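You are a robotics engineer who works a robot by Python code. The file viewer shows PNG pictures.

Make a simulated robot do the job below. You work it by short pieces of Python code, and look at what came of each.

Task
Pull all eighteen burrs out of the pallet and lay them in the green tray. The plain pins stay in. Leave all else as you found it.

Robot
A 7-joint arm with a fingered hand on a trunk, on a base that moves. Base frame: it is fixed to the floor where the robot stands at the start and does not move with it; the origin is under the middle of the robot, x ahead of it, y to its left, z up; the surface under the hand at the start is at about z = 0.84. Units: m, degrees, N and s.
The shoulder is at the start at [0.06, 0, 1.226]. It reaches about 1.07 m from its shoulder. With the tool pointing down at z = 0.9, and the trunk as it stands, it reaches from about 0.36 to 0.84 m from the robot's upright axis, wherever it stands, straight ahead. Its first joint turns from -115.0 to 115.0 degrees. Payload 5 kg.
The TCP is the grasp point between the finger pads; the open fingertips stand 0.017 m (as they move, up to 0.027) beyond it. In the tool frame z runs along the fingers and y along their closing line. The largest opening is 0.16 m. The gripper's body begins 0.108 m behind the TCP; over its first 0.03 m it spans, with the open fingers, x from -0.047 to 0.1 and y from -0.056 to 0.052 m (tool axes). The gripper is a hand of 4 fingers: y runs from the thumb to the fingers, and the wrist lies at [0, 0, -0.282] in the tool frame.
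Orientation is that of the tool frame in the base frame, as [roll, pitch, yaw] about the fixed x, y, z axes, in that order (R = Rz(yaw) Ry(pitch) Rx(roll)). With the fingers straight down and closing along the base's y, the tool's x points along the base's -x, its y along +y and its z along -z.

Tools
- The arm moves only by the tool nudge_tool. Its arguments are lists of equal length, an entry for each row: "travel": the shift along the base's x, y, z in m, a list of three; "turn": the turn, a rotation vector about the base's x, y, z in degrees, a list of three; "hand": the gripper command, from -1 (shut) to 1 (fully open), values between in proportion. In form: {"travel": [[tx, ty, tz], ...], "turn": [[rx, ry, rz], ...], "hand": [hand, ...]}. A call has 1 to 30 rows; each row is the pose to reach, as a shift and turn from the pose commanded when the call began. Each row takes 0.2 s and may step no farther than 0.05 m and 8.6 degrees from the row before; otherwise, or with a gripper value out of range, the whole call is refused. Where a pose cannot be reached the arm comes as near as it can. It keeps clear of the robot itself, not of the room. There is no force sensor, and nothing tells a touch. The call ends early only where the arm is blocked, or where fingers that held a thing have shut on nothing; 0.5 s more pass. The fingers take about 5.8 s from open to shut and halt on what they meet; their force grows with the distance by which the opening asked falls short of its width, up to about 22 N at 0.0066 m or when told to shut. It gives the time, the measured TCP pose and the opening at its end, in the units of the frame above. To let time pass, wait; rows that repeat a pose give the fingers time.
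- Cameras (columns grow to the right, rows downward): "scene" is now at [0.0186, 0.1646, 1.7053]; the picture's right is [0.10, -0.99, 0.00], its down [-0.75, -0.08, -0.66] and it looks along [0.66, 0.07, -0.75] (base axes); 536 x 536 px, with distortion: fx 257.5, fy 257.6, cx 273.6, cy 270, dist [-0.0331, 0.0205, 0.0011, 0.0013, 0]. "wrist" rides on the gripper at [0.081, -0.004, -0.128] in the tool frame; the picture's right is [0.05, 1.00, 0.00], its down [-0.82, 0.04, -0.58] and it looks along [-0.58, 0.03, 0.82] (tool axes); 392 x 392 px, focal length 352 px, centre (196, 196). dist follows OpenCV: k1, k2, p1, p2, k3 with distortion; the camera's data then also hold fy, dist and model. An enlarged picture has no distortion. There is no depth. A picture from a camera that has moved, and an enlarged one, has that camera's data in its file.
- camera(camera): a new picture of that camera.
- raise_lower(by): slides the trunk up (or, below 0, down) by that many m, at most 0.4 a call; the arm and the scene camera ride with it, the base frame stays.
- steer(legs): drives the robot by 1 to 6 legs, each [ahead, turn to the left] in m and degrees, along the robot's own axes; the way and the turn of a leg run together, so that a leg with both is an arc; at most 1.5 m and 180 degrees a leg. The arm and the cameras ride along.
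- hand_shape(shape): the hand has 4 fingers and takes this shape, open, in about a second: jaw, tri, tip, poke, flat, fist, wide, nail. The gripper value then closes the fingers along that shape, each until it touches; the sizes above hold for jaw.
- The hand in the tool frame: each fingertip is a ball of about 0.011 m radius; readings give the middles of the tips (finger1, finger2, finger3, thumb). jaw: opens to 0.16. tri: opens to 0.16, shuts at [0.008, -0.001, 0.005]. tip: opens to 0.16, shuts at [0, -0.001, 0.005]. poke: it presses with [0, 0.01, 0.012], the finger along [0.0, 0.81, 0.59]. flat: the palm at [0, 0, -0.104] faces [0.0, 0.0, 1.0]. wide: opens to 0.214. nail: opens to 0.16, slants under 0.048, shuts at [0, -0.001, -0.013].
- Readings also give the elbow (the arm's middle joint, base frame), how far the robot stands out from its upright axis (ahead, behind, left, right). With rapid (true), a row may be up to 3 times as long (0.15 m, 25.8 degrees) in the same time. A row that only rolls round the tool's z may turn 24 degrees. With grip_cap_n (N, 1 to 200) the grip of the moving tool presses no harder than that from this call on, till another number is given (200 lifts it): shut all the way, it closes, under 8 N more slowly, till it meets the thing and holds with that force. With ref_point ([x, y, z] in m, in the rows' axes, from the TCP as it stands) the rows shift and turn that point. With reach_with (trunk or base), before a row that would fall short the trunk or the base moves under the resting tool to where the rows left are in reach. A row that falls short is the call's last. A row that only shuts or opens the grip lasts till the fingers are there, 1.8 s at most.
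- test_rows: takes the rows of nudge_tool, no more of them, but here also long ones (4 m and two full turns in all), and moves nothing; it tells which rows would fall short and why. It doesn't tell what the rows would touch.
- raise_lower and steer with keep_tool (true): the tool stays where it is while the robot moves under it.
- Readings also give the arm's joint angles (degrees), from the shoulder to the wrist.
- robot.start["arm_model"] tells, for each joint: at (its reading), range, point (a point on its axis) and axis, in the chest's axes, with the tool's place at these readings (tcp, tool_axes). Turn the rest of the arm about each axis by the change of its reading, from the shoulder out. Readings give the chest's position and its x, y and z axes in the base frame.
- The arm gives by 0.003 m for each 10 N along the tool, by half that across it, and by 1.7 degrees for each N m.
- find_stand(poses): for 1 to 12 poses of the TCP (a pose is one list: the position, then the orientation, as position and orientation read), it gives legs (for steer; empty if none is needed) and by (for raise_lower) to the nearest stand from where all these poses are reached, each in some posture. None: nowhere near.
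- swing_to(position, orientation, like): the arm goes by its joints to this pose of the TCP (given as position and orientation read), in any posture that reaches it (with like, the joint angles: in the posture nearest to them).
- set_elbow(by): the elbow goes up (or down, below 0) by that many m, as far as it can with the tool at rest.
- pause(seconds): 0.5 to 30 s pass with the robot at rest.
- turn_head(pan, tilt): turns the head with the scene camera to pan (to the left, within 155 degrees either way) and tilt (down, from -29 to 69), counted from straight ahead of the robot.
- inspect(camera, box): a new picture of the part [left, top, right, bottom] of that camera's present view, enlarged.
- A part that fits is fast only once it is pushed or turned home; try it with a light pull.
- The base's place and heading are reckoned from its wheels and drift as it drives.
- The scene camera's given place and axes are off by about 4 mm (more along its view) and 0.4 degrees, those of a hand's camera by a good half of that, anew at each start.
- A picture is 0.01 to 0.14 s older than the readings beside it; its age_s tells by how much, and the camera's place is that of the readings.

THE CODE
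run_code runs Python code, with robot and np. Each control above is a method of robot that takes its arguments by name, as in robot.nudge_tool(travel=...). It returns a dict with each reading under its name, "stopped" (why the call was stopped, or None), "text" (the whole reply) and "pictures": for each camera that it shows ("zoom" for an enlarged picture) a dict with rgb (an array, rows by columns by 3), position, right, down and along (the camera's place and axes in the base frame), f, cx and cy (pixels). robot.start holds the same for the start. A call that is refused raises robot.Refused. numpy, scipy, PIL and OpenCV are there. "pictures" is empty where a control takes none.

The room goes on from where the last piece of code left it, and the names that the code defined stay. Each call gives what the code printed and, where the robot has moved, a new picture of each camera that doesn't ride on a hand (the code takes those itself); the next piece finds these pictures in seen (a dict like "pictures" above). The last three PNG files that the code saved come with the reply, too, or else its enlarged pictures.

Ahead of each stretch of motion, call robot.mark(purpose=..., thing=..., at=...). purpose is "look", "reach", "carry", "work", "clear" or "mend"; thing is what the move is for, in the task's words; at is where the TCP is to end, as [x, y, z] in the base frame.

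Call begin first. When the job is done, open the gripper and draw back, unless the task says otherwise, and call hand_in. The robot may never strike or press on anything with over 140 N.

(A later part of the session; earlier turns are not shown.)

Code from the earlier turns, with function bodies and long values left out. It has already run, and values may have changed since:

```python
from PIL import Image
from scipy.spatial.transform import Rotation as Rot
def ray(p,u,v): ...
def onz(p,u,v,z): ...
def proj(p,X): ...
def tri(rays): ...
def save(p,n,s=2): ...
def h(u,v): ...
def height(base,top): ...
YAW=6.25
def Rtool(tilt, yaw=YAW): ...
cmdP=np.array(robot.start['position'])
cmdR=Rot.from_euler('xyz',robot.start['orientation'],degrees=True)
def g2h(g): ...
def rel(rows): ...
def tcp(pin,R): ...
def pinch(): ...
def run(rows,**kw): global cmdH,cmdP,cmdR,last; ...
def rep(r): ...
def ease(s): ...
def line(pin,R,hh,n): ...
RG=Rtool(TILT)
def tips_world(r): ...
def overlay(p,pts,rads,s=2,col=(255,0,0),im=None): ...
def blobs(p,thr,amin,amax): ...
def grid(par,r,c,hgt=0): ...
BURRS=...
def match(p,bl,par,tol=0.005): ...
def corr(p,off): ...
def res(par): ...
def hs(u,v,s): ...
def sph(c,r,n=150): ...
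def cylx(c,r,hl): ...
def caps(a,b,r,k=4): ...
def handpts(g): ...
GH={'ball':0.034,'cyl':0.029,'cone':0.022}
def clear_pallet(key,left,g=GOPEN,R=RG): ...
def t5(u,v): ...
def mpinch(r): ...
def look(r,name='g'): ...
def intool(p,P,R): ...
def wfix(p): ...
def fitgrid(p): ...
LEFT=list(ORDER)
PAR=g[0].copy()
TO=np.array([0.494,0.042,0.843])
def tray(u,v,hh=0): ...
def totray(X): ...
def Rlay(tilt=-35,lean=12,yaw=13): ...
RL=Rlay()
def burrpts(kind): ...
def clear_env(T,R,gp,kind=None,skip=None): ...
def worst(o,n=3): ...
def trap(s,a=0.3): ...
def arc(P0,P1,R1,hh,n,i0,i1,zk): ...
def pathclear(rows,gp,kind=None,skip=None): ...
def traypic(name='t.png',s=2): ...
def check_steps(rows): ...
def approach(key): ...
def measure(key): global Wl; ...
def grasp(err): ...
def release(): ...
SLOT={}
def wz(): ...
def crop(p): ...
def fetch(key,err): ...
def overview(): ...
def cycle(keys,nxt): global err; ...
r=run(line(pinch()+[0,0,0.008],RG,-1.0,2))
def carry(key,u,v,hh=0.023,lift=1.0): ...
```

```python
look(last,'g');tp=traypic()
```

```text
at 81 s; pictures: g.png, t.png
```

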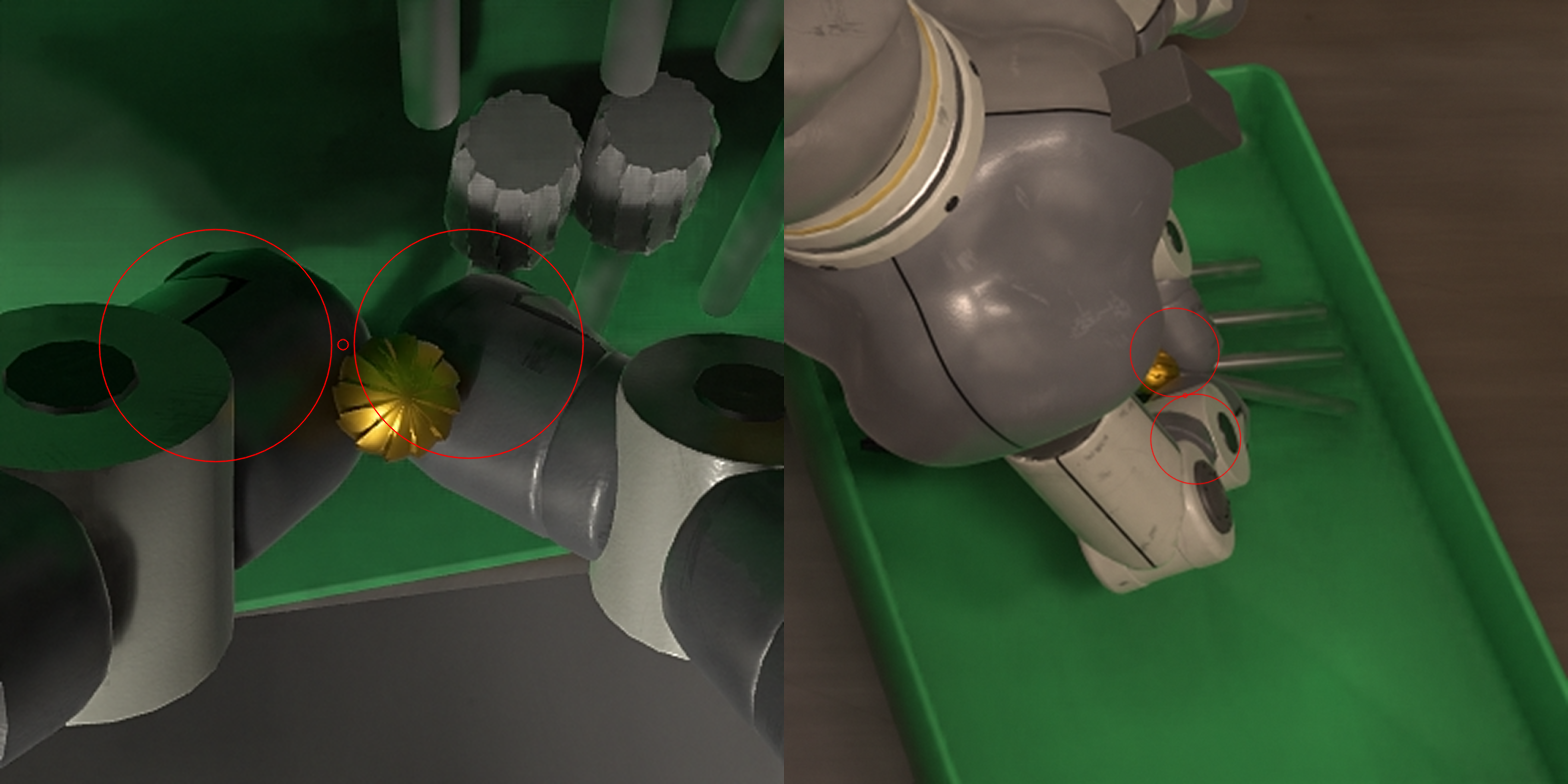

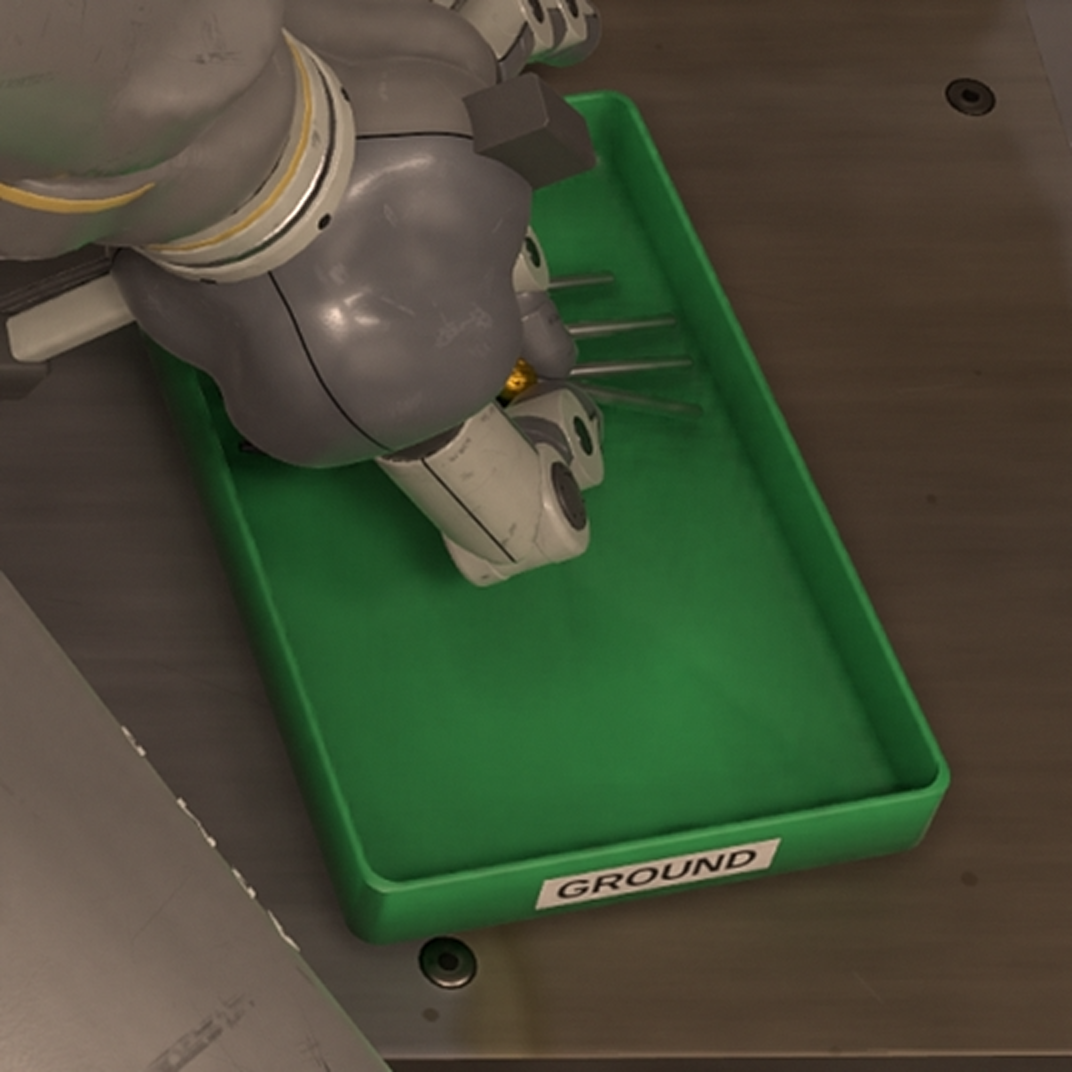

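```python
LEFT.remove((2,6));release();tp=traypic('t0.png',1)
GH['ball']=0.025
for k in SLOT:
    if BURRS[k]=='ball': SLOT[k]=(SLOT[k][0],0.094,0.022)
left=list(LEFT)
for k in list(LEFT):
    print(k,clear_pallet(k,left,0.024));left.remove(k)
def gold_in_pinch():
    im=robot.camera(camera='wrist')['pictures']['wrist']['rgb'][170:188,184:204].astype(float)
    return float(((im[...,0]>1.6*im[...,2]+15)&(im[...,0]>=im[...,1])).mean())
def carry(key,u,v,hh=0.023):
    kind=BURRS[key];P0=pinch();P1=tray(u,v,hh)
    for m in range(13,20):
        rows=arc(P0,P1,RL,-1.0,m+5,3.2,m+3,[(0,P0[2]),(1,P0[2]+0.004),(2,P0[2]+0.015),(3,P0[2]+0.029),(4,P0[2]+0.04),(6,P0[2]+0.047),(m+1,P1[2]+0.036),(m+4,P1[2]+0.005),(m+5,P1[2])])
        ms,mr=check_steps(rows)
        if ms<0.046 and mr<8.4: break
    pc=pathclear(rows[:-1],0.01,kind,key);assert pc[0][1]>2.5,pc
    tr=robot.test_rows(**rel(rows))['text'];assert tr.startswith('every'),tr
    robot.mark(purpose='carry',thing='burr',at=rows[-1][0].tolist())
    r=run(rows);rep(r);assert not r['stopped']
    assert r['finger_gap']>0.005 or (kind=='ball' and gold_in_pinch()>0.2),'check grip'
    LEFT.remove(key);return r
err=approach((0,5))
tp=cycle([(0,5)],(4,5))
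r=grasp(err);look(r,'g');rep(r);print(gold_in_pinch())
```

```text
t 82.4 gap 0.0262
(0, 5) (np.float64(0.0055), 'thumb', (2, 4))
(4, 5) (np.float64(0.0036), 'finger', (2, 4))
(2, 4) (np.float64(0.0036), 'finger', (0, 3))
(0, 3) (np.float64(0.0055), 'thumb', (2, 2))
(4, 3) (np.float64(0.0036), 'finger', (2, 2))
(2, 2) (np.float64(0.0036), 'finger', (0, 1))
(0, 1) (np.float64(0.0055), 'thumb', (2, 0))
(6, 2) (np.float64(0.001), 'thumb', (9, 4))
(4, 1) (np.float64(0.0036), 'finger', (2, 0))
(2, 0) (np.float64(0.0255), 'thumb', (6, 0))
(6, 0) (np.float64(0.003), 'thumb', (9, 2))
t 86.2 err mm [0.9 0.2 0.2] rot [0.17 0.27 0.12] gap 0.0262 tips [-0.0001, 0.0225, 0.006] [0.0002, -0.0257, 0.0036] q [-13.6, 62.0, 0.3, 70.2, 28.8, 61.6, -39.0] elbow [0.4101, 0.0867, 1.3691]
(0, 5) cone holes 23 res 0.12 offset mm [-0.9 -0.2 -1.1] yaw 5.92
t 88.1 gap 0.0061
t 92.2 err mm [1.2 0.7 1.7] rot [ 0.07 -0.54 -0.15] gap 0.006 tips [-0.0004, 0.0112, 0.006] [0.0002, -0.0167, 0.0039] q [-58.3, 64.4, -45.9, 105.2, 2.9, 25.5, 9.2] elbow [0.2745, 0.2901, 1.3664]
t 93.7 gap 0.0234
t 97.5 err mm [-0.2 -0.4 -1. ] rot [ 0.01 -0.08  0.09] gap 0.0232 tips [0.0, 0.0227, 0.0069] [-0.0005, -0.0246, 0.0039] q [-12.5, 52.0, 3.4, 91.9, 37.6, 50.2, -45.4] elbow [0.3811, 0.0726, 1.4355]
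(4, 5) ball holes 47 res 0.2 offset mm [ 0.6 -0.4  0.1] yaw 5.68
t 99.2 gap 0.0018
t 99.2 err mm [ 0.  -0.2 -0.7] rot [ 0.02 -0.16  0.04] gap 0.0018 tips [-0.0003, 0.0097, 0.0065] [0.0, -0.0127, 0.0038] q [-12.5, 51.9, 3.4, 91.9, 37.7, 50.1, -45.4] elbow [0.3811, 0.0726, 1.4355]
0.9361111111111111
at 99 s; pictures: scene, g2.png, t.png, g.png
```

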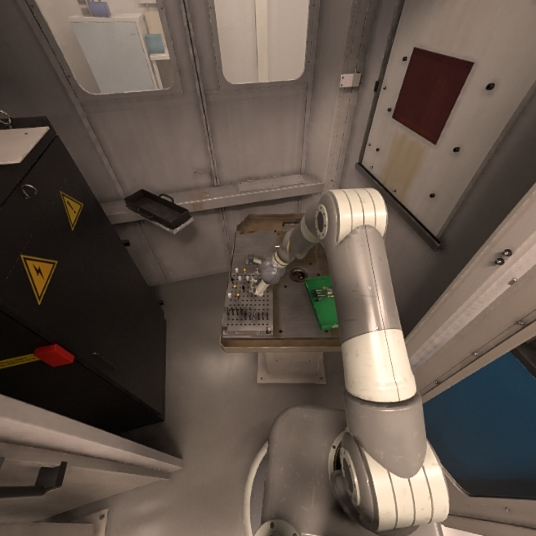

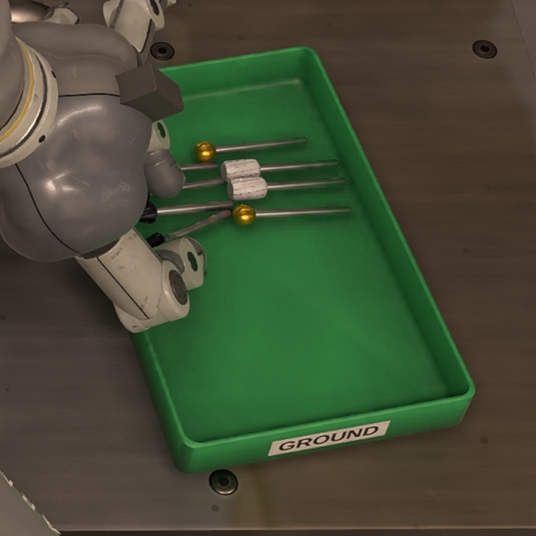

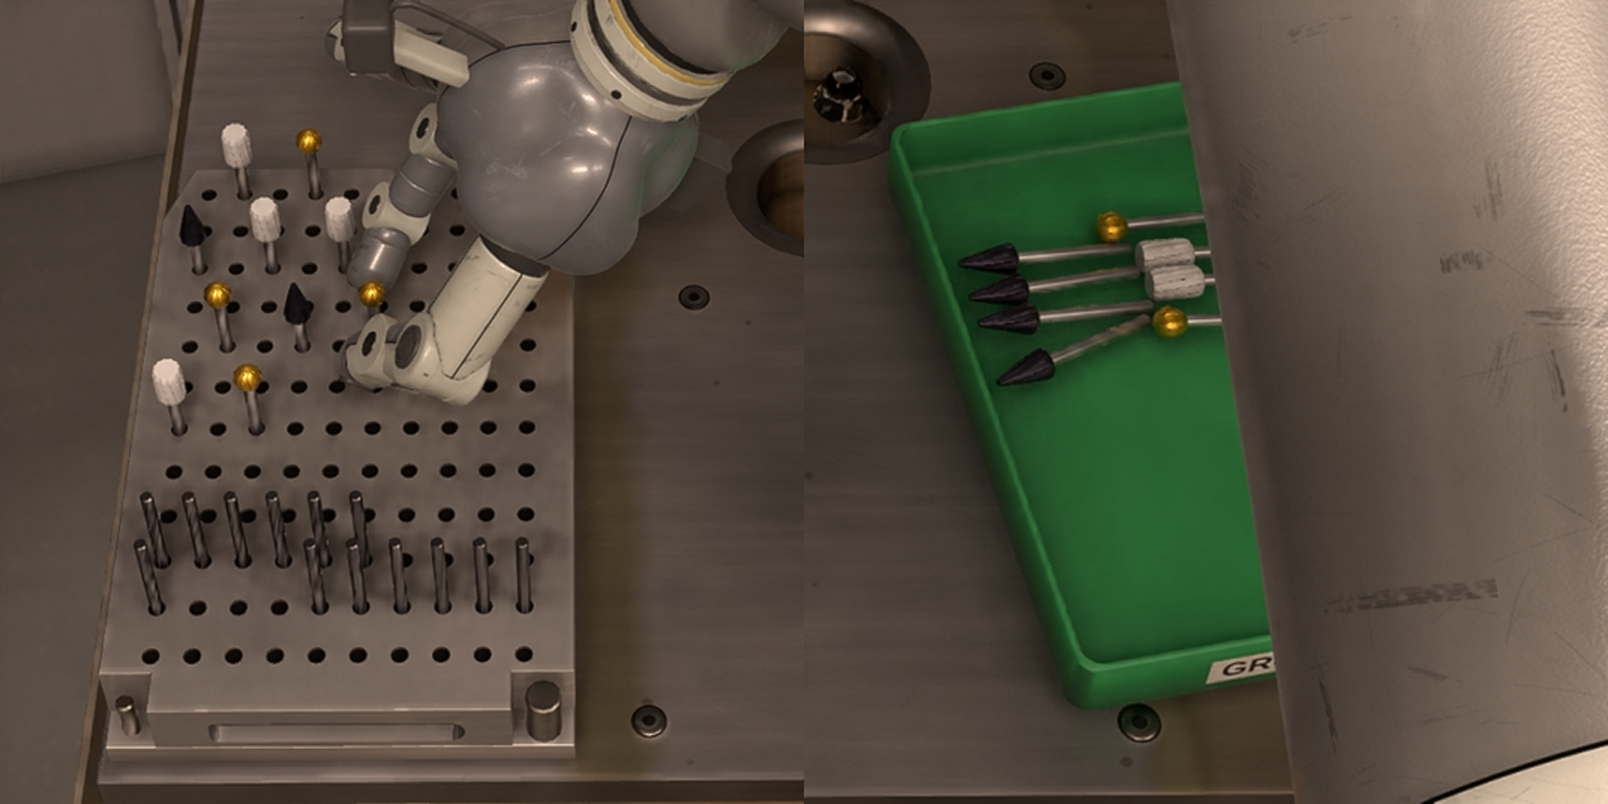

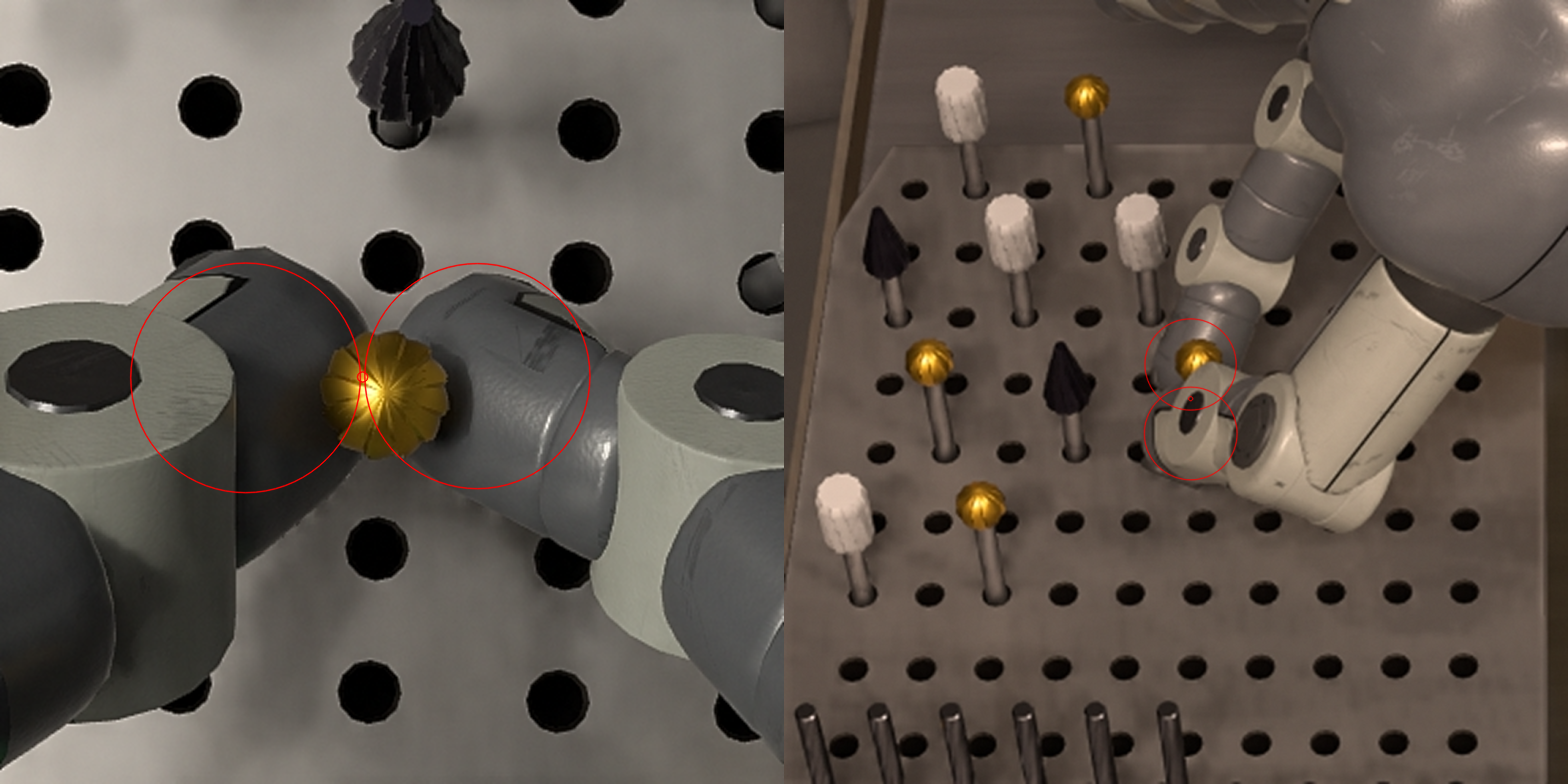

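```python
for uv in [(1040,365),(1028,320),(1016,290),(1005,258),(1169,321),(1111,226)]: print(totray(onz(tp,*hs(uv[0]-804,uv[1],1.5),0.8485)))
for k,u in zip([(2,4),(4,3),(0,1),(2,0),(6,0)],[0.109,0.096,0.083,0.070,0.057]): SLOT[k]=(u,0.037,0.022)
def fetch(key,err):
    r=grasp(err)
    assert (0.005<r['finger_gap']<0.014) or (BURRS[key]=='ball' and r['finger_gap']>0.001 and gold_in_pinch()>0.8),'odd grip'
    carry(key,*SLOT[key]);release()
carry((4,5),*SLOT[(4,5)]);release()
err=approach((2,4))
tp=cycle([(2,4)],(0,3))
```

```text
[0.1277 0.0312 0.0055]
[0.1471 0.0329 0.0055]
[0.1605 0.0326 0.0055]
[0.175  0.033  0.0055]
[0.1369 0.0819 0.0055]
[0.1814 0.0753 0.0055]
t 103.4 err mm [-0.1  0.9  2.7] rot [ 0.62 -1.25  0.05] gap 0.0014 tips [-0.0002, 0.009, 0.0051] [0.0, -0.0127, 0.0038] q [-52.7, 63.2, -45.9, 108.3, 6.3, 18.2, 4.7] elbow [0.299, 0.2684, 1.3746]
t 104.9 gap 0.024
t 108.8 err mm [-0.3  0.3 -0.2] rot [-0.1  -0.01 -0.05] gap 0.0244 tips [0.0001, 0.0214, 0.0056] [-0.0002, -0.0242, 0.0041] q [-15.3, 56.4, 0.8, 81.5, 34.2, 55.2, -41.0] elbow [0.3919, 0.0908, 1.4051]
(2, 4) cyl holes 37 res 0.16 offset mm [ 0.1  0.1 -0.4] yaw 5.93
t 110.3 gap 0.0083
t 114.4 err mm [-0.2  0.2 -0.5] rot [-0.17 -0.06 -0.19] gap 0.0082 tips [0.0001, 0.0131, 0.0057] [-0.0002, -0.0175, 0.0042] q [-59.8, 63.8, -46.4, 108.6, 4.6, 23.8, 8.6] elbow [0.2661, 0.2955, 1.3701]
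t 115.7 gap 0.0238
t 119.6 err mm [-0.9  0.8  1.2] rot [0.09 0.09 0.01] gap 0.0239 tips [0.0003, 0.0218, 0.0062] [-0.0002, -0.0242, 0.0038] q [-17.3, 62.4, -1.4, 69.0, 31.0, 61.4, -37.3] elbow [0.4031, 0.1051, 1.3717]
(0, 3) ball holes 24 res 0.12 offset mm [ 0.  -0.5 -0.7] yaw 5.86
at 120 s; pictures: scene, g.png, g2.png, t.png
```

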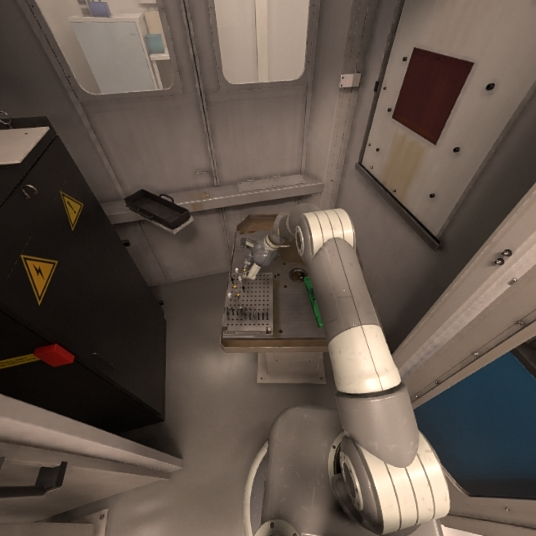

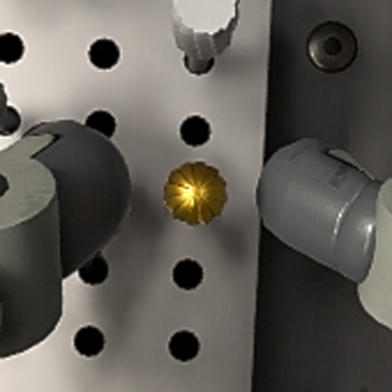

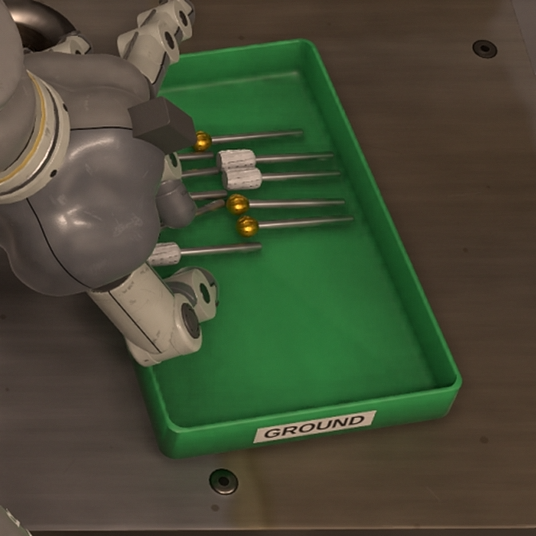

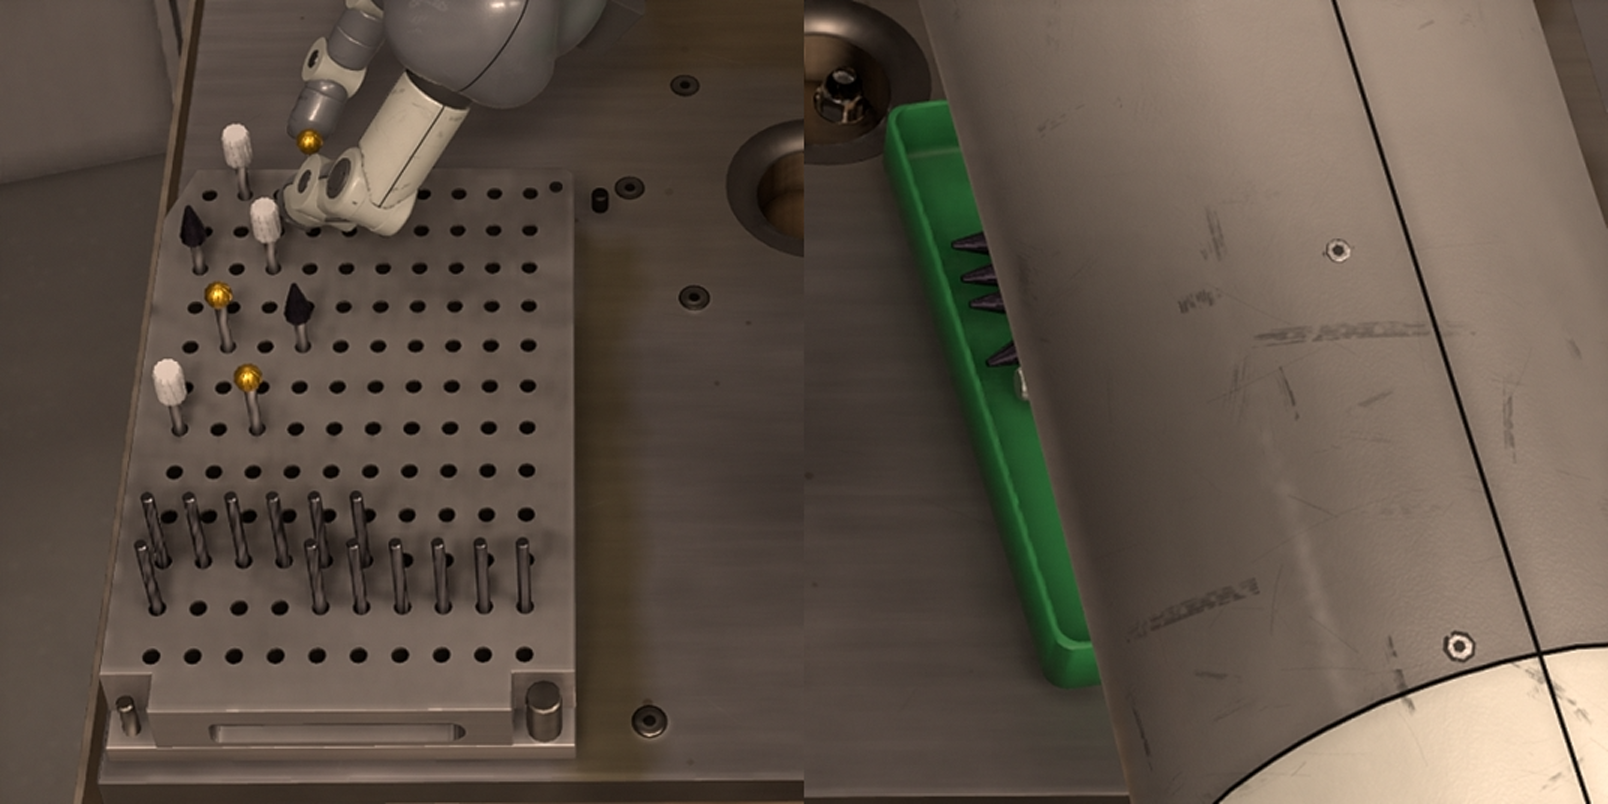

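```python
print('shut',r['fingertips'],r['finger_gap']);print('open',last['fingertips'])
T0=tcp(tray(0.176,0.078,0.026),RL)
print(RL.inv().apply(np.array([[0.775, 0.066, 0.874], [0.698, 0.022, 0.871], [0.778, 0.016, 0.906], [0.669, 0.017, 0.868]])-T0))
for k in [(2,6),(0,5),(4,5),(2,4)]:
    print(k,totray(tcp(tray(*SLOT[k]),RL)+RL.apply(r['fingertips'][0])))
im=np.array(Image.open('g2.png'));save(im,'t.png',2)
im0=np.array(Image.open('t0.png'));save(im0,'t1.png',2)
```

```text
shut [[0.0289, 0.1099, -0.0029], [-0.0003, 0.0097, 0.0065], [-0.0296, 0.113, -0.0047], [0.0, -0.0127, 0.0038]] 0.0018
open [[0.0297, 0.1251, -0.0158], [0.0003, 0.0218, 0.0062], [-0.0305, 0.1252, -0.0144], [-0.0002, -0.0242, 0.0038]]
[[ 0.03    0.0961  0.003 ]
 [ 0.0006  0.0124  0.0056]
 [-0.0294  0.0946  0.0042]
 [ 0.0001 -0.017   0.002 ]]
(2, 6) [0.2448 0.0736 0.0352]
(0, 5) [0.2409 0.0166 0.0352]
(4, 5) [0.2303 0.0736 0.0352]
(2, 4) [0.2213 0.0166 0.0352]
at 120 s; pictures: t.png, t1.png
```

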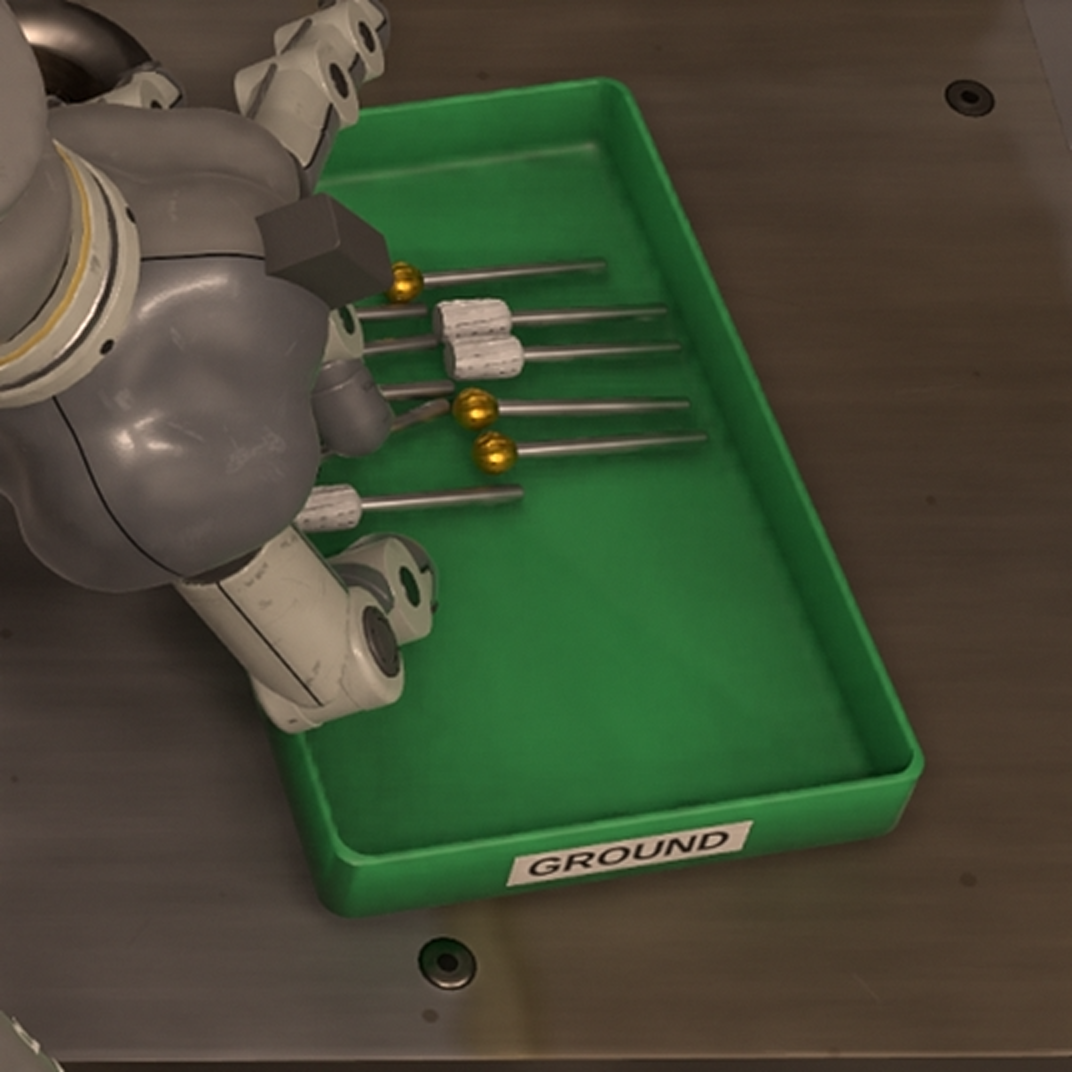

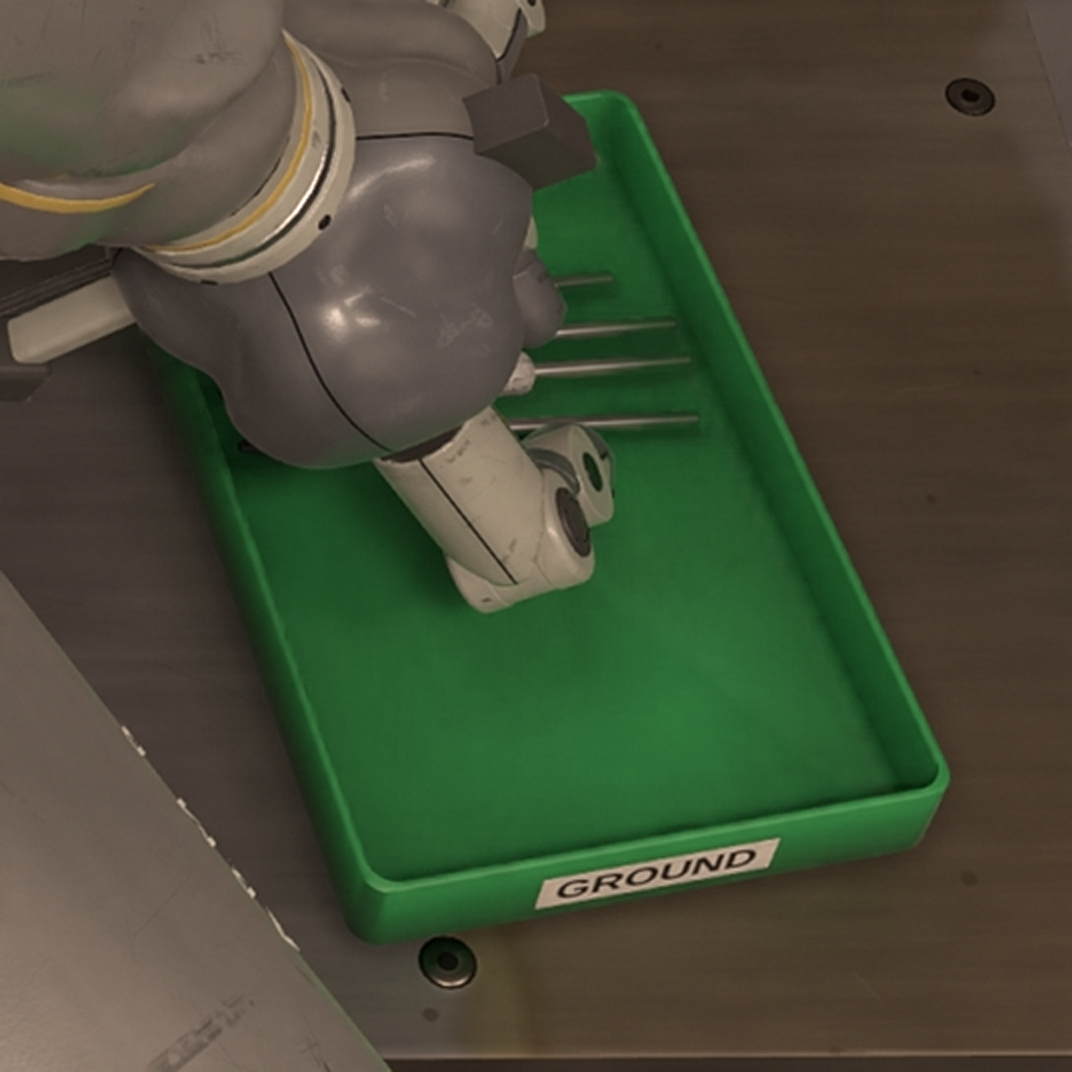

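```python
old=np.array([onz(tp,*hs(*uv,2),0.867) for uv in [(378,886),(941,783),(618,94)]])
new=np.array([onz(tp,*hs(*uv,2),0.867) for uv in [(349,859),(916,771),(616,80)]])
A=old[:,:2]-old[:,:2].mean(0);B=new[:,:2]-new[:,:2].mean(0)
dth=np.degrees(np.arctan2((A[:,0]*B[:,1]-A[:,1]*B[:,0]).sum(),(A*B).sum()));print('turn',dth,'shift',new-old, 'old corners in tray frame',totray(old))
TO_old=TO.copy();Rz=Rot.from_euler('z',dth,degrees=True)
TO=new.mean(0)+Rz.apply(TO_old-old.mean(0));TO[2]=0.843;TA=17+dth
EU=np.array([np.cos(np.radians(TA)),np.sin(np.radians(TA)),0]);EV=np.array([EU[1],-EU[0],0]);print(TO,TA)
for uv in [(495,452),(705,437),(330,508),(520,493)]: print(totray(onz(tp,*hs(*uv,2),0.848)))
_hp=handpts
import functools
@functools.lru_cache(None)
def handpts(g):
    P=_hp(g)
    P['spare']=np.vstack([P['spare']]+[caps([s*0.03,y,z],[s*0.03,y-0.012,z-0.025],0.0135,3) for s in (1,-1) for y,z in ((0.09,0.006),(0.10,0.002),(0.11,-0.003),(0.118,-0.009))])
    return P
_hp2=handpts
handpts=lambda g: dict(_hp2(g))
for lean,yaw in ((12,13),(15,9),(16,8),(18,7)):
    R_=Rlay(-35,lean,yaw);print(lean,yaw,totray(TO+(R_*RG.inv()).apply([0,0,-1])))
    for u,v,kind in ((0.099,0.094,'ball'),(0.087,0.040,'cone'),(0.056,0.040,'cyl'),(0.056,0.094,'ball')):
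        o=clear_env(tcp(tray(u,v,0.024),R_),R_,0.026,kind);print('  ',u,v,worst(o,4),round(o['spare/floor']*1e3,1))
left=list(LEFT)
for k in list(LEFT):
    print(k,clear_pallet(k,left,0.024));left.remove(k)
print('spare over pallet',(tcp(grid(PAR,4,3,0.022),RG)+RG.apply(handpts(0.01)['spare']))[:,2].min()-PAR[2])
```

```text
turn -1.4783480316646915 shift [[0.0066 0.0068 0.    ]
 [0.0028 0.0057 0.    ]
 [0.0052 0.0002 0.    ]] old corners in tray frame [[0.0028 0.0046 0.024 ]
 [0.003  0.1478 0.024 ]
 [0.2269 0.1488 0.024 ]]
[0.5008 0.0489 0.843 ] 15.52165196833531
[0.1232 0.0831 0.005 ]
[0.1185 0.1398 0.005 ]
[0.1133 0.0349 0.005 ]
[0.1095 0.0855 0.005 ]
12 13 [ 0.0297  0.9419 -0.3345]
   0.099 0.094 [('spare/wall', 4.0), ('thumb/floor', 4.6), ('burr/floor', 6.3), ('burr/wall', 6.6)] 12.0
   0.087 0.04 [('spare/wall', 0.6), ('thumb/floor', 4.6), ('burr/floor', 7.3), ('thumb/wall', 8.6)] 12.0
   0.056 0.04 [('spare/wall', 0.6), ('thumb/wall', 3.3), ('thumb/floor', 4.6), ('burr/floor', 5.7)] 12.0
   0.056 0.094 [('thumb/wall', 3.3), ('thumb/floor', 4.6), ('burr/floor', 6.3), ('burr/wall', 6.6)] 12.0
15 9 [-0.0188  0.9437 -0.3304]
   0.099 0.094 [('thumb/floor', 3.3), ('burr/wall', 6.5), ('burr/floor', 6.5), ('spare/wall', 7.7)] 16.8
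   0.087 0.04 [('thumb/floor', 3.3), ('thumb/wall', 4.3), ('spare/wall', 7.5), ('burr/floor', 7.5)] 16.8
   0.056 0.04 [('thumb/floor', 3.3), ('thumb/wall', 3.5), ('burr/floor', 5.8), ('spare/wall', 7.5)] 16.8
   0.056 0.094 [('thumb/floor', 3.3), ('thumb/wall', 3.5), ('burr/wall', 6.5), ('burr/floor', 6.5)] 16.8
16 8 [-0.0295  0.9439 -0.3288]
   0.099 0.094 [('thumb/floor', 2.9), ('burr/wall', 6.5), ('burr/floor', 6.6), ('spare/wall', 9.5)] 18.4
   0.087 0.04 [('thumb/floor', 2.9), ('thumb/wall', 3.1), ('burr/floor', 7.6), ('spare/wall', 9.5)] 18.4
   0.056 0.04 [('thumb/floor', 2.9), ('thumb/wall', 3.0), ('burr/floor', 5.9), ('spare/wall', 9.5)] 18.4
   0.056 0.094 [('thumb/floor', 2.9), ('thumb/wall', 3.0), ('burr/wall', 6.5), ('burr/floor', 6.6)] 18.4
18 7 [-0.0347  0.945  -0.3253]
   0.099 0.094 [('thumb/floor', 2.1), ('burr/wall', 6.4), ('burr/floor', 6.7), ('spare/wall', 13.2)] 21.7
   0.087 0.04 [('thumb/wall', 1.9), ('thumb/floor', 2.1), ('burr/floor', 7.7), ('spare/wall', 12.5)] 21.7
   0.056 0.04 [('thumb/wall', 2.0), ('thumb/floor', 2.1), ('burr/floor', 6.1), ('spare/wall', 12.5)] 21.7
   0.056 0.094 [('thumb/wall', 2.0), ('thumb/floor', 2.1), ('burr/wall', 6.4), ('burr/floor', 6.7)] 21.7
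(0, 3) (np.float64(0.0055), 'thumb', (2, 2))
(4, 3) (np.float64(0.0), 'spare', (0, 1))
(2, 2) (np.float64(0.0036), 'finger', (0, 1))
(0, 1) (np.float64(0.0055), 'thumb', (2, 0))
(6, 2) (np.float64(0.0), 'spare', (2, 0))
(4, 1) (np.float64(0.0036), 'finger', (2, 0))
(2, 0) (np.float64(0.0255), 'thumb', (6, 0))
(6, 0) (np.float64(0.003), 'thumb', (9, 2))
spare over pallet -0.009494456348724922
at 120 s; pictures: none, as the robot has not moved
```

```python
@functools.lru_cache(None)
def _hp2(g):
    P=_hp(g)
    P['spare']=np.vstack([P['spare']]+[caps([s*0.03,y,z],[s*0.03,y-0.012,z-0.025],0.0125,3) for s in (1,-1) for y,z in ((0.094,0.0045),(0.102,0.001),(0.11,-0.003),(0.118,-0.009))])
    return P
def clear_top(key,R,gh):
    T=tcp(grid(PAR,*key,gh),R);Q=T+R.apply(np.vstack(list(handpts(0.025).values())))
    q=Rot.from_euler('z',-PAR[3],degrees=True).apply(Q-PAR[:3])
    d=np.stack([np.maximum(q[:,0]-0.015,-0.255-q[:,0]),np.maximum(-0.022-q[:,1],q[:,1]-0.165),q[:,2]],1)
    return (np.linalg.norm(np.maximum(d,0),axis=1)+np.minimum(d.max(1),0)).min()
ORDER2=[(0,3),(4,3),(2,2),(0,1),(6,2),(4,1),(2,0),(6,0)]
left=list(ORDER2)
for k in ORDER2:
    if k[0]>=4:
        out=[]
        for tilt in (22,25,28,31,35):
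            for dy in (0,-4,-8,-12):
                R_=Rtool(tilt,YAW+dy);c=clear_pallet(k,left,0.025,R_);t=clear_top(k,R_,GH[BURRS[k]])
                out.append((round(min(c[0],t)*1e3,1),tilt,dy,c[1:],round(c[0]*1e3,1),round(t*1e3,1)))
        print(k,BURRS[k])
        for tilt in (22,25,28,31,35): print('   ',[float(x) if isinstance(x,np.floating) else x for x in max(o for o in out if o[1]==tilt)])
    left.remove(k)
```

```text
(4, 3) cone
    [-1.1, 22, 0, ('spare', (0, 1)), 0.0, -1.1]
    [-2.6, 25, 0, ('spare', (0, 1)), 0.0, -2.6]
    [-4.1, 28, 0, ('spare', (0, 1)), 0.0, -4.1]
    [-4.5, 31, 0, ('spare', (0, 1)), 0.0, -4.5]
    [-6.0, 35, 0, ('spare', (0, 1)), 0.0, -6.0]
(6, 2) ball
    [1.9, 22, -8, ('spare', (2, 0)), 3.6, 1.9]
    [0.4, 25, -8, ('spare', (2, 0)), 4.0, 0.4]
    [-1.1, 28, 0, ('spare', (2, 0)), 0.0, -1.1]
    [-2.5, 31, 0, ('spare', (2, 0)), 0.0, -2.5]
    [-4.3, 35, 0, ('spare', (2, 0)), 0.0, -4.3]
(4, 1) ball
    [1.4, 22, 0, ('finger', (2, 0)), 1.4, 1.9]
    [0.4, 25, 0, ('finger', (2, 0)), 1.8, 0.4]
    [-1.1, 28, 0, ('finger', (2, 0)), 2.3, -1.1]
    [-2.5, 31, 0, ('finger', (2, 0)), 2.8, -2.5]
    [-4.3, 35, 0, ('finger', (2, 0)), 3.6, -4.3]
(6, 0) cyl
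    [3.9, 22, 0, ('thumb', (9, 1)), 8.8, 3.9]
    [2.4, 25, 0, ('thumb', (9, 1)), 8.4, 2.4]
    [0.9, 28, 0, ('thumb', (9, 2)), 6.9, 0.9]
    [-0.5, 31, 0, ('thumb', (9, 2)), 5.2, -0.5]
    [-2.3, 35, 0, ('thumb', (9, 2)), 2.9, -2.3]
at 120 s; pictures: none, as the robot has not moved
```

```python
left=list(ORDER2)
for k in ORDER2:
    if k[0]>=4:
        out=[]
        for tilt in (28,31,35):
          for lean in (4,6):
            for dy in (0,-3,-6,-9,-12):
                R_=Rlay(tilt,lean,YAW+dy);c=clear_pallet(k,left,0.025,R_);t=clear_top(k,R_,GH[BURRS[k]])
                out.append((round(min(c[0],t)*1e3,1),tilt,lean,dy,c[1:],round(c[0]*1e3,1),round(t*1e3,1)))
        print(k,BURRS[k])
        for tilt in (28,31,35):
          for lean in (4,6): print('   ',[float(x) if isinstance(x,np.floating) else x for x in max(o for o in out if o[1]==tilt and o[2]==lean)])
    else: print(k,clear_pallet(k,left,0.025,RG),clear_top(k,RG,GH[BURRS[k]]))
    left.remove(k)
```

```text
(0, 3) (np.float64(0.0054), 'thumb', (2, 2)) 0.01131914082828134
(4, 3) cone
    [0.0, 28, 4, 0, ('spare', (0, 1)), 0.0, 2.6]
    [0.0, 28, 6, 0, ('spare', (0, 1)), 0.0, 5.3]
    [0.2, 31, 4, -6, ('thumb', (6, 2)), 0.2, 1.1]
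    [0.1, 31, 6, -6, ('thumb', (6, 2)), 0.1, 4.5]
    [-0.6, 35, 4, 0, ('spare', (0, 1)), 0.0, -0.6]
    [1.1, 35, 6, -6, ('thumb', (6, 2)), 1.1, 2.7]
(2, 2) (np.float64(0.0036), 'finger', (0, 1)) 0.012581903988421298
(0, 1) (np.float64(0.0054), 'thumb', (2, 0)) 0.013319140828281343
(6, 2) ball
    [2.1, 28, 4, -9, ('thumb', (9, 3)), 2.1, 5.6]
    [0.6, 28, 6, -9, ('thumb', (9, 3)), 0.6, 8.3]
    [1.7, 31, 4, -6, ('thumb', (9, 3)), 1.7, 4.1]
    [0.9, 31, 6, -6, ('thumb', (9, 3)), 0.9, 7.5]
    [1.7, 35, 4, -6, ('thumb', (9, 3)), 1.7, 2.4]
    [0.0, 35, 6, 0, ('thumb', (9, 4)), 0.0, 5.7]
(4, 1) ball
    [2.4, 28, 4, 0, ('finger', (2, 0)), 2.4, 5.6]
    [2.5, 28, 6, 0, ('finger', (2, 0)), 2.5, 8.3]
    [2.9, 31, 4, 0, ('finger', (2, 0)), 2.9, 4.1]
    [3.0, 31, 6, 0, ('finger', (2, 0)), 3.0, 7.5]
    [2.4, 35, 4, 0, ('finger', (2, 0)), 3.6, 2.4]
    [3.7, 35, 6, 0, ('finger', (2, 0)), 3.7, 5.7]
(2, 0) (np.float64(0.0254), 'thumb', (6, 0)) 0.007581903988421292
(6, 0) cyl
    [3.9, 28, 4, -6, ('thumb', (9, 1)), 3.9, 7.6]
    [1.9, 28, 6, -9, ('thumb', (9, 1)), 1.9, 10.3]
    [3.0, 31, 4, -6, ('thumb', (9, 1)), 3.0, 6.1]
    [1.0, 31, 6, -6, ('thumb', (9, 1)), 1.0, 9.5]
    [1.7, 35, 4, -6, ('thumb', (9, 2)), 1.7, 4.4]
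    [1.6, 35, 6, -6, ('thumb', (9, 2)), 1.6, 7.7]
at 120 s; pictures: none, as the robot has not moved
```

```python
def search(k,left):
    out=[];kind=BURRS[k];g0=GH[kind]
    for gh in ([0.028,0.033] if kind=='cyl' else [g0]):
      GH[kind]=gh
      for tilt in (30,35):
        for lean in (0,3,6):
          for dy in (-12,-6,0,6,12,18,24,30,36,42):
            R_=Rlay(tilt,lean,YAW+dy);c=clear_pallet(k,left,0.025,R_);t=clear_top(k,R_,gh)
            m=min(c[0],t)*1e3
            out.append((round(float(min(m,5)-0.03*abs(dy)-0.06*(35-tilt)-0.08*lean-0.02*(gh-0.028)*1e3),2),tilt,lean,dy,gh,c[1:],round(float(c[0])*1e3,1),round(float(t)*1e3,1)))
    GH[kind]=g0
    return sorted(out,reverse=True)[:2]
for ORD in ([(0,3),(2,2),(0,1),(2,0),(4,3),(4,1),(6,2),(6,0)],[(0,3),(2,2),(0,1),(2,0),(4,3),(6,2),(4,1),(6,0)]):
    left=list(ORD)
    for k in ORD:
        print(k,BURRS[k],search(k,left));left.remove(k)
    print()
```

```text
(0, 3) ball [(5.06, 35, 0, 0, 0.025, ('thumb', (2, 2)), 5.4, 11.3), (4.88, 35, 0, 6, 0.025, ('thumb', (2, 2)), 7.7, 11.3)]
(2, 2) cyl [(0.04, 30, 0, -12, 0.033, ('thumb', (4, 3)), 0.8, 18.4), (0.0, 35, 0, 0, 0.028, ('thumb', (4, 3)), 0.0, 13.6)]
(0, 1) cyl [(5.0, 35, 0, 0, 0.028, ('thumb', (2, 0)), 5.5, 14.3), (4.9, 35, 0, 0, 0.033, ('thumb', (2, 0)), 7.0, 19.3)]
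(2, 0) cone [(3.86, 35, 0, 42, 0.022, ('thumb', (4, 1)), 5.6, 7.6), (3.62, 35, 3, 42, 0.022, ('thumb', (4, 3)), 5.1, 6.9)]
(4, 3) cone [(4.13, 30, 6, 6, 0.022, ('thumb', (6, 2)), 8.0, 5.0), (3.98, 30, 6, 12, 0.022, ('thumb', (6, 2)), 10.3, 5.1)]
(4, 1) ball [(3.32, 35, 6, 42, 0.025, ('thumb', (6, 2)), 5.4, 8.3), (2.93, 35, 3, 42, 0.025, ('thumb', (6, 2)), 5.5, 4.4)]
(6, 2) ball [(3.86, 35, 6, 24, 0.025, ('thumb', (9, 5)), 7.9, 5.7), (3.68, 35, 6, 30, 0.025, ('finger', (6, 0)), 11.1, 5.7)]
(6, 0) cyl [(4.66, 35, 3, 0, 0.033, ('thumb', (9, 2)), 5.7, 8.7), (4.6, 30, 0, 0, 0.033, ('thumb', (9, 1)), 10.6, 6.0)]

(0, 3) ball [(5.06, 35, 0, 0, 0.025, ('thumb', (2, 2)), 5.4, 11.3), (4.88, 35, 0, 6, 0.025, ('thumb', (2, 2)), 7.7, 11.3)]
(2, 2) cyl [(0.04, 30, 0, -12, 0.033, ('thumb', (4, 3)), 0.8, 18.4), (0.0, 35, 0, 0, 0.028, ('thumb', (4, 3)), 0.0, 13.6)]
(0, 1) cyl [(5.0, 35, 0, 0, 0.028, ('thumb', (2, 0)), 5.5, 14.3), (4.9, 35, 0, 0, 0.033, ('thumb', (2, 0)), 7.0, 19.3)]
(2, 0) cone [(3.86, 35, 0, 42, 0.022, ('thumb', (4, 1)), 5.6, 7.6), (3.62, 35, 3, 42, 0.022, ('thumb', (4, 3)), 5.1, 6.9)]
(4, 3) cone [(4.13, 30, 6, 6, 0.022, ('thumb', (6, 2)), 8.0, 5.0), (3.98, 30, 6, 12, 0.022, ('thumb', (6, 2)), 10.3, 5.1)]
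(6, 2) ball [(1.94, 30, 3, -6, 0.025, ('thumb', (9, 3)), 2.6, 2.9), (0.35, 35, 3, -6, 0.025, ('thumb', (9, 4)), 1.8, 0.7)]
(4, 1) ball [(4.58, 35, 6, 0, 0.025, ('thumb', (6, 0)), 5.2, 5.7), (4.4, 35, 6, 6, 0.025, ('thumb', (6, 0)), 8.3, 5.7)]
(6, 0) cyl [(4.66, 35, 3, 0, 0.033, ('thumb', (9, 2)), 5.7, 8.7), (4.6, 30, 0, 0, 0.033, ('thumb', (9, 1)), 10.6, 6.0)]
at 120 s; pictures: none, as the robot has not moved
```

```python
for ORD in ([(0,1),(4,3),(2,2),(2,0),(4,1),(6,2),(6,0)],[(2,0),(6,2),(4,1)]):
    left=list(ORD)+[(6,0)]
    for k in ORD:
        print(k,BURRS[k],search(k,left));left.remove(k)
    print()
```

```text
(0, 1) cyl [(3.82, 35, 0, 36, 0.033, ('thumb', (2, 2)), 5.3, 18.8), (3.74, 35, 0, 42, 0.028, ('thumb', (2, 2)), 5.7, 13.6)]
(4, 3) cone [(2.39, 35, 6, 0, 0.022, ('finger', (2, 2)), 3.7, 2.7), (2.14, 30, 6, 0, 0.022, ('finger', (2, 2)), 2.8, 5.0)]
(2, 2) cyl [(5.0, 35, 0, 0, 0.028, ('thumb', (4, 1)), 5.5, 13.6), (4.9, 35, 0, 0, 0.033, ('thumb', (4, 1)), 7.0, 18.6)]
(2, 0) cone [(3.86, 35, 0, 42, 0.022, ('thumb', (4, 1)), 5.6, 7.6), (3.62, 35, 3, 42, 0.022, ('thumb', (4, 1)), 5.5, 6.9)]
(4, 1) ball [(3.32, 35, 6, 42, 0.025, ('thumb', (6, 2)), 5.4, 8.3), (2.93, 35, 3, 42, 0.025, ('thumb', (6, 2)), 5.5, 4.4)]
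(6, 2) ball [(3.86, 35, 6, 24, 0.025, ('thumb', (9, 5)), 7.9, 5.7), (3.68, 35, 6, 30, 0.025, ('finger', (6, 0)), 11.1, 5.7)]
(6, 0) cyl [(4.66, 35, 3, 0, 0.033, ('thumb', (9, 2)), 5.7, 8.7), (4.6, 30, 0, 0, 0.033, ('thumb', (9, 1)), 10.6, 6.0)]

(2, 0) cone [(3.86, 35, 0, 42, 0.022, ('thumb', (4, 1)), 5.6, 7.6), (3.62, 35, 3, 42, 0.022, ('thumb', (4, 1)), 5.5, 6.9)]
(6, 2) ball [(1.94, 30, 3, -6, 0.025, ('thumb', (9, 3)), 2.6, 2.9), (0.35, 35, 3, -6, 0.025, ('thumb', (9, 4)), 1.8, 0.7)]
(4, 1) ball [(4.58, 35, 6, 0, 0.025, ('thumb', (6, 0)), 5.2, 5.7), (4.4, 35, 6, 6, 0.025, ('thumb', (6, 0)), 8.3, 5.7)]
at 120 s; pictures: none, as the robot has not moved
```

```python
def search(k,left,ghs,tilts,leans,dys,n=3):
    out=[];kind=BURRS[k];g0=GH[kind]
    for gh in ghs:
      GH[kind]=gh
      for tilt in tilts:
        for lean in leans:
          for dy in dys:
            R_=Rlay(tilt,lean,YAW+dy)
            wd=np.linalg.norm(tcp(grid(PAR,*k,gh),R_)+R_.apply([0,0,-0.282])-[0.06,0,1.226])
            if wd>0.755: continue
            c=clear_pallet(k,left,0.025,R_);t=clear_top(k,R_,gh);m=min(c[0],t)*1e3
            out.append((round(float(min(m,4.5)-0.03*abs(dy)-0.06*abs(35-tilt)-0.08*lean-0.02*(gh-min(ghs))*1e3),2),tilt,lean,dy,gh,c[1:],round(float(c[0])*1e3,1),round(float(t)*1e3,1),round(float(wd),3)))
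    GH[kind]=g0
    for o in sorted(out,reverse=True)[:n]: print(k,o)
L=[k for k in LEFT if k!=(0,3)]
search((4,3),L,[0.022],(35,40,45),(6,8,10),(-6,-3,0,3))
search((0,1),L,[0.029,0.034],(15,20,25,30,35),(0,4,8),(0,12,18,24,30,36))
search((6,2),[(6,2),(4,1),(2,0),(6,0)],[0.030,0.033],(30,35,40),(0,2,4),(-6,-3,0,3))
search((4,1),[(4,1),(2,0),(6,0)],[0.025,0.030],(35,),(0,3,6),(-3,0,3))
search((6,0),[(6,0)],[0.028,0.032],(30,35),(0,3,6),(0,15,25))
```

```text
(4, 3) (2.81, 45, 10, 0, 0.022, ('finger', (2, 2)), 5.7, 4.2, 0.571)
(4, 3) (2.72, 45, 10, -3, 0.022, ('thumb', (6, 2)), 5.8, 4.2, 0.562)
(4, 3) (2.7, 40, 10, 0, 0.022, ('spare', (0, 1)), 3.8, 3.9, 0.568)
(0, 1) (0.0, 35, 0, 0, 0.029, ('thumb', (2, 2)), 0.0, 15.3, 0.693)
(0, 1) (-0.02, 30, 4, 30, 0.034, ('thumb', (2, 2)), 1.6, 18.3, 0.753)
(0, 1) (-0.1, 35, 0, 0, 0.034, ('thumb', (2, 2)), 0.0, 20.3, 0.693)
(6, 2) (4.1, 35, 2, -6, 0.033, ('spare', (2, 0)), 6.4, 7.0, 0.544)
(6, 2) (4.03, 35, 4, -3, 0.033, ('thumb', (9, 4)), 4.5, 10.4, 0.544)
(6, 2) (3.94, 35, 4, -6, 0.033, ('thumb', (9, 4)), 4.8, 10.4, 0.536)
(4, 1) (3.52, 35, 6, 0, 0.03, ('finger', (2, 0)), 4.1, 10.7, 0.589)
(4, 1) (3.26, 35, 3, 0, 0.03, ('finger', (2, 0)), 3.6, 5.7, 0.6)
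(4, 1) (3.22, 35, 6, 0, 0.025, ('finger', (2, 0)), 3.7, 5.7, 0.589)
(6, 0) (4.18, 35, 3, 0, 0.032, ('thumb', (9, 2)), 4.7, 7.7, 0.565)
(6, 0) (4.12, 30, 0, 0, 0.032, ('thumb', (9, 1)), 9.9, 5.0, 0.581)
(6, 0) (3.88, 30, 3, 0, 0.032, ('thumb', (9, 2)), 7.6, 9.9, 0.569)
at 120 s; pictures: none, as the robot has not moved
```

```python
RL=Rlay(-35,15,9)
GR={(0,3):(35,0,0,0.025),(4,3):(43,9,-2,0.022),(2,2):(35,0,0,0.028),(0,1):(35,0,0,0.027),(6,2):(35,2,-6,0.033),(4,1):(35,6,0,0.026),(2,0):(35,0,0,0.022),(6,0):(33,2,0,0.032)}
SLOT.update({(0,3):(0.101,0.094,0.024),(2,2):(0.086,0.094,0.024),(6,2):(0.072,0.087,0.024),(4,1):(0.058,0.094,0.024),(4,3):(0.096,0.039,0.024),(0,1):(0.083,0.039,0.024),(2,0):(0.070,0.039,0.024),(6,0):(0.057,0.039,0.024)})
CAP=6
def grasp(err):
    e=np.array([err[0],err[1],0.0]);assert np.linalg.norm(err)<0.005
    if np.linalg.norm(e)>0.0008: rows=[(cmdP+e,cmdR,g2h(0.019)),(cmdP+e,cmdR,-1.0)]
    else: rows=[(cmdP,cmdR,-1.0)]
    r=run(rows,grip_cap_n=CAP);print('t',r['t'],'gap',r['finger_gap'],r['fingertips']);return r
r=grasp(err);look(r,'g');print(gold_in_pinch())
```

```text
t 121.3 gap 0.0018 [[0.0302, 0.1135, -0.0061], [-0.0008, 0.0105, 0.0057], [-0.03, 0.1139, -0.0064], [-0.0001, -0.0139, 0.0035]]
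0.9138888888888889
at 121 s; pictures: scene, g.png
```

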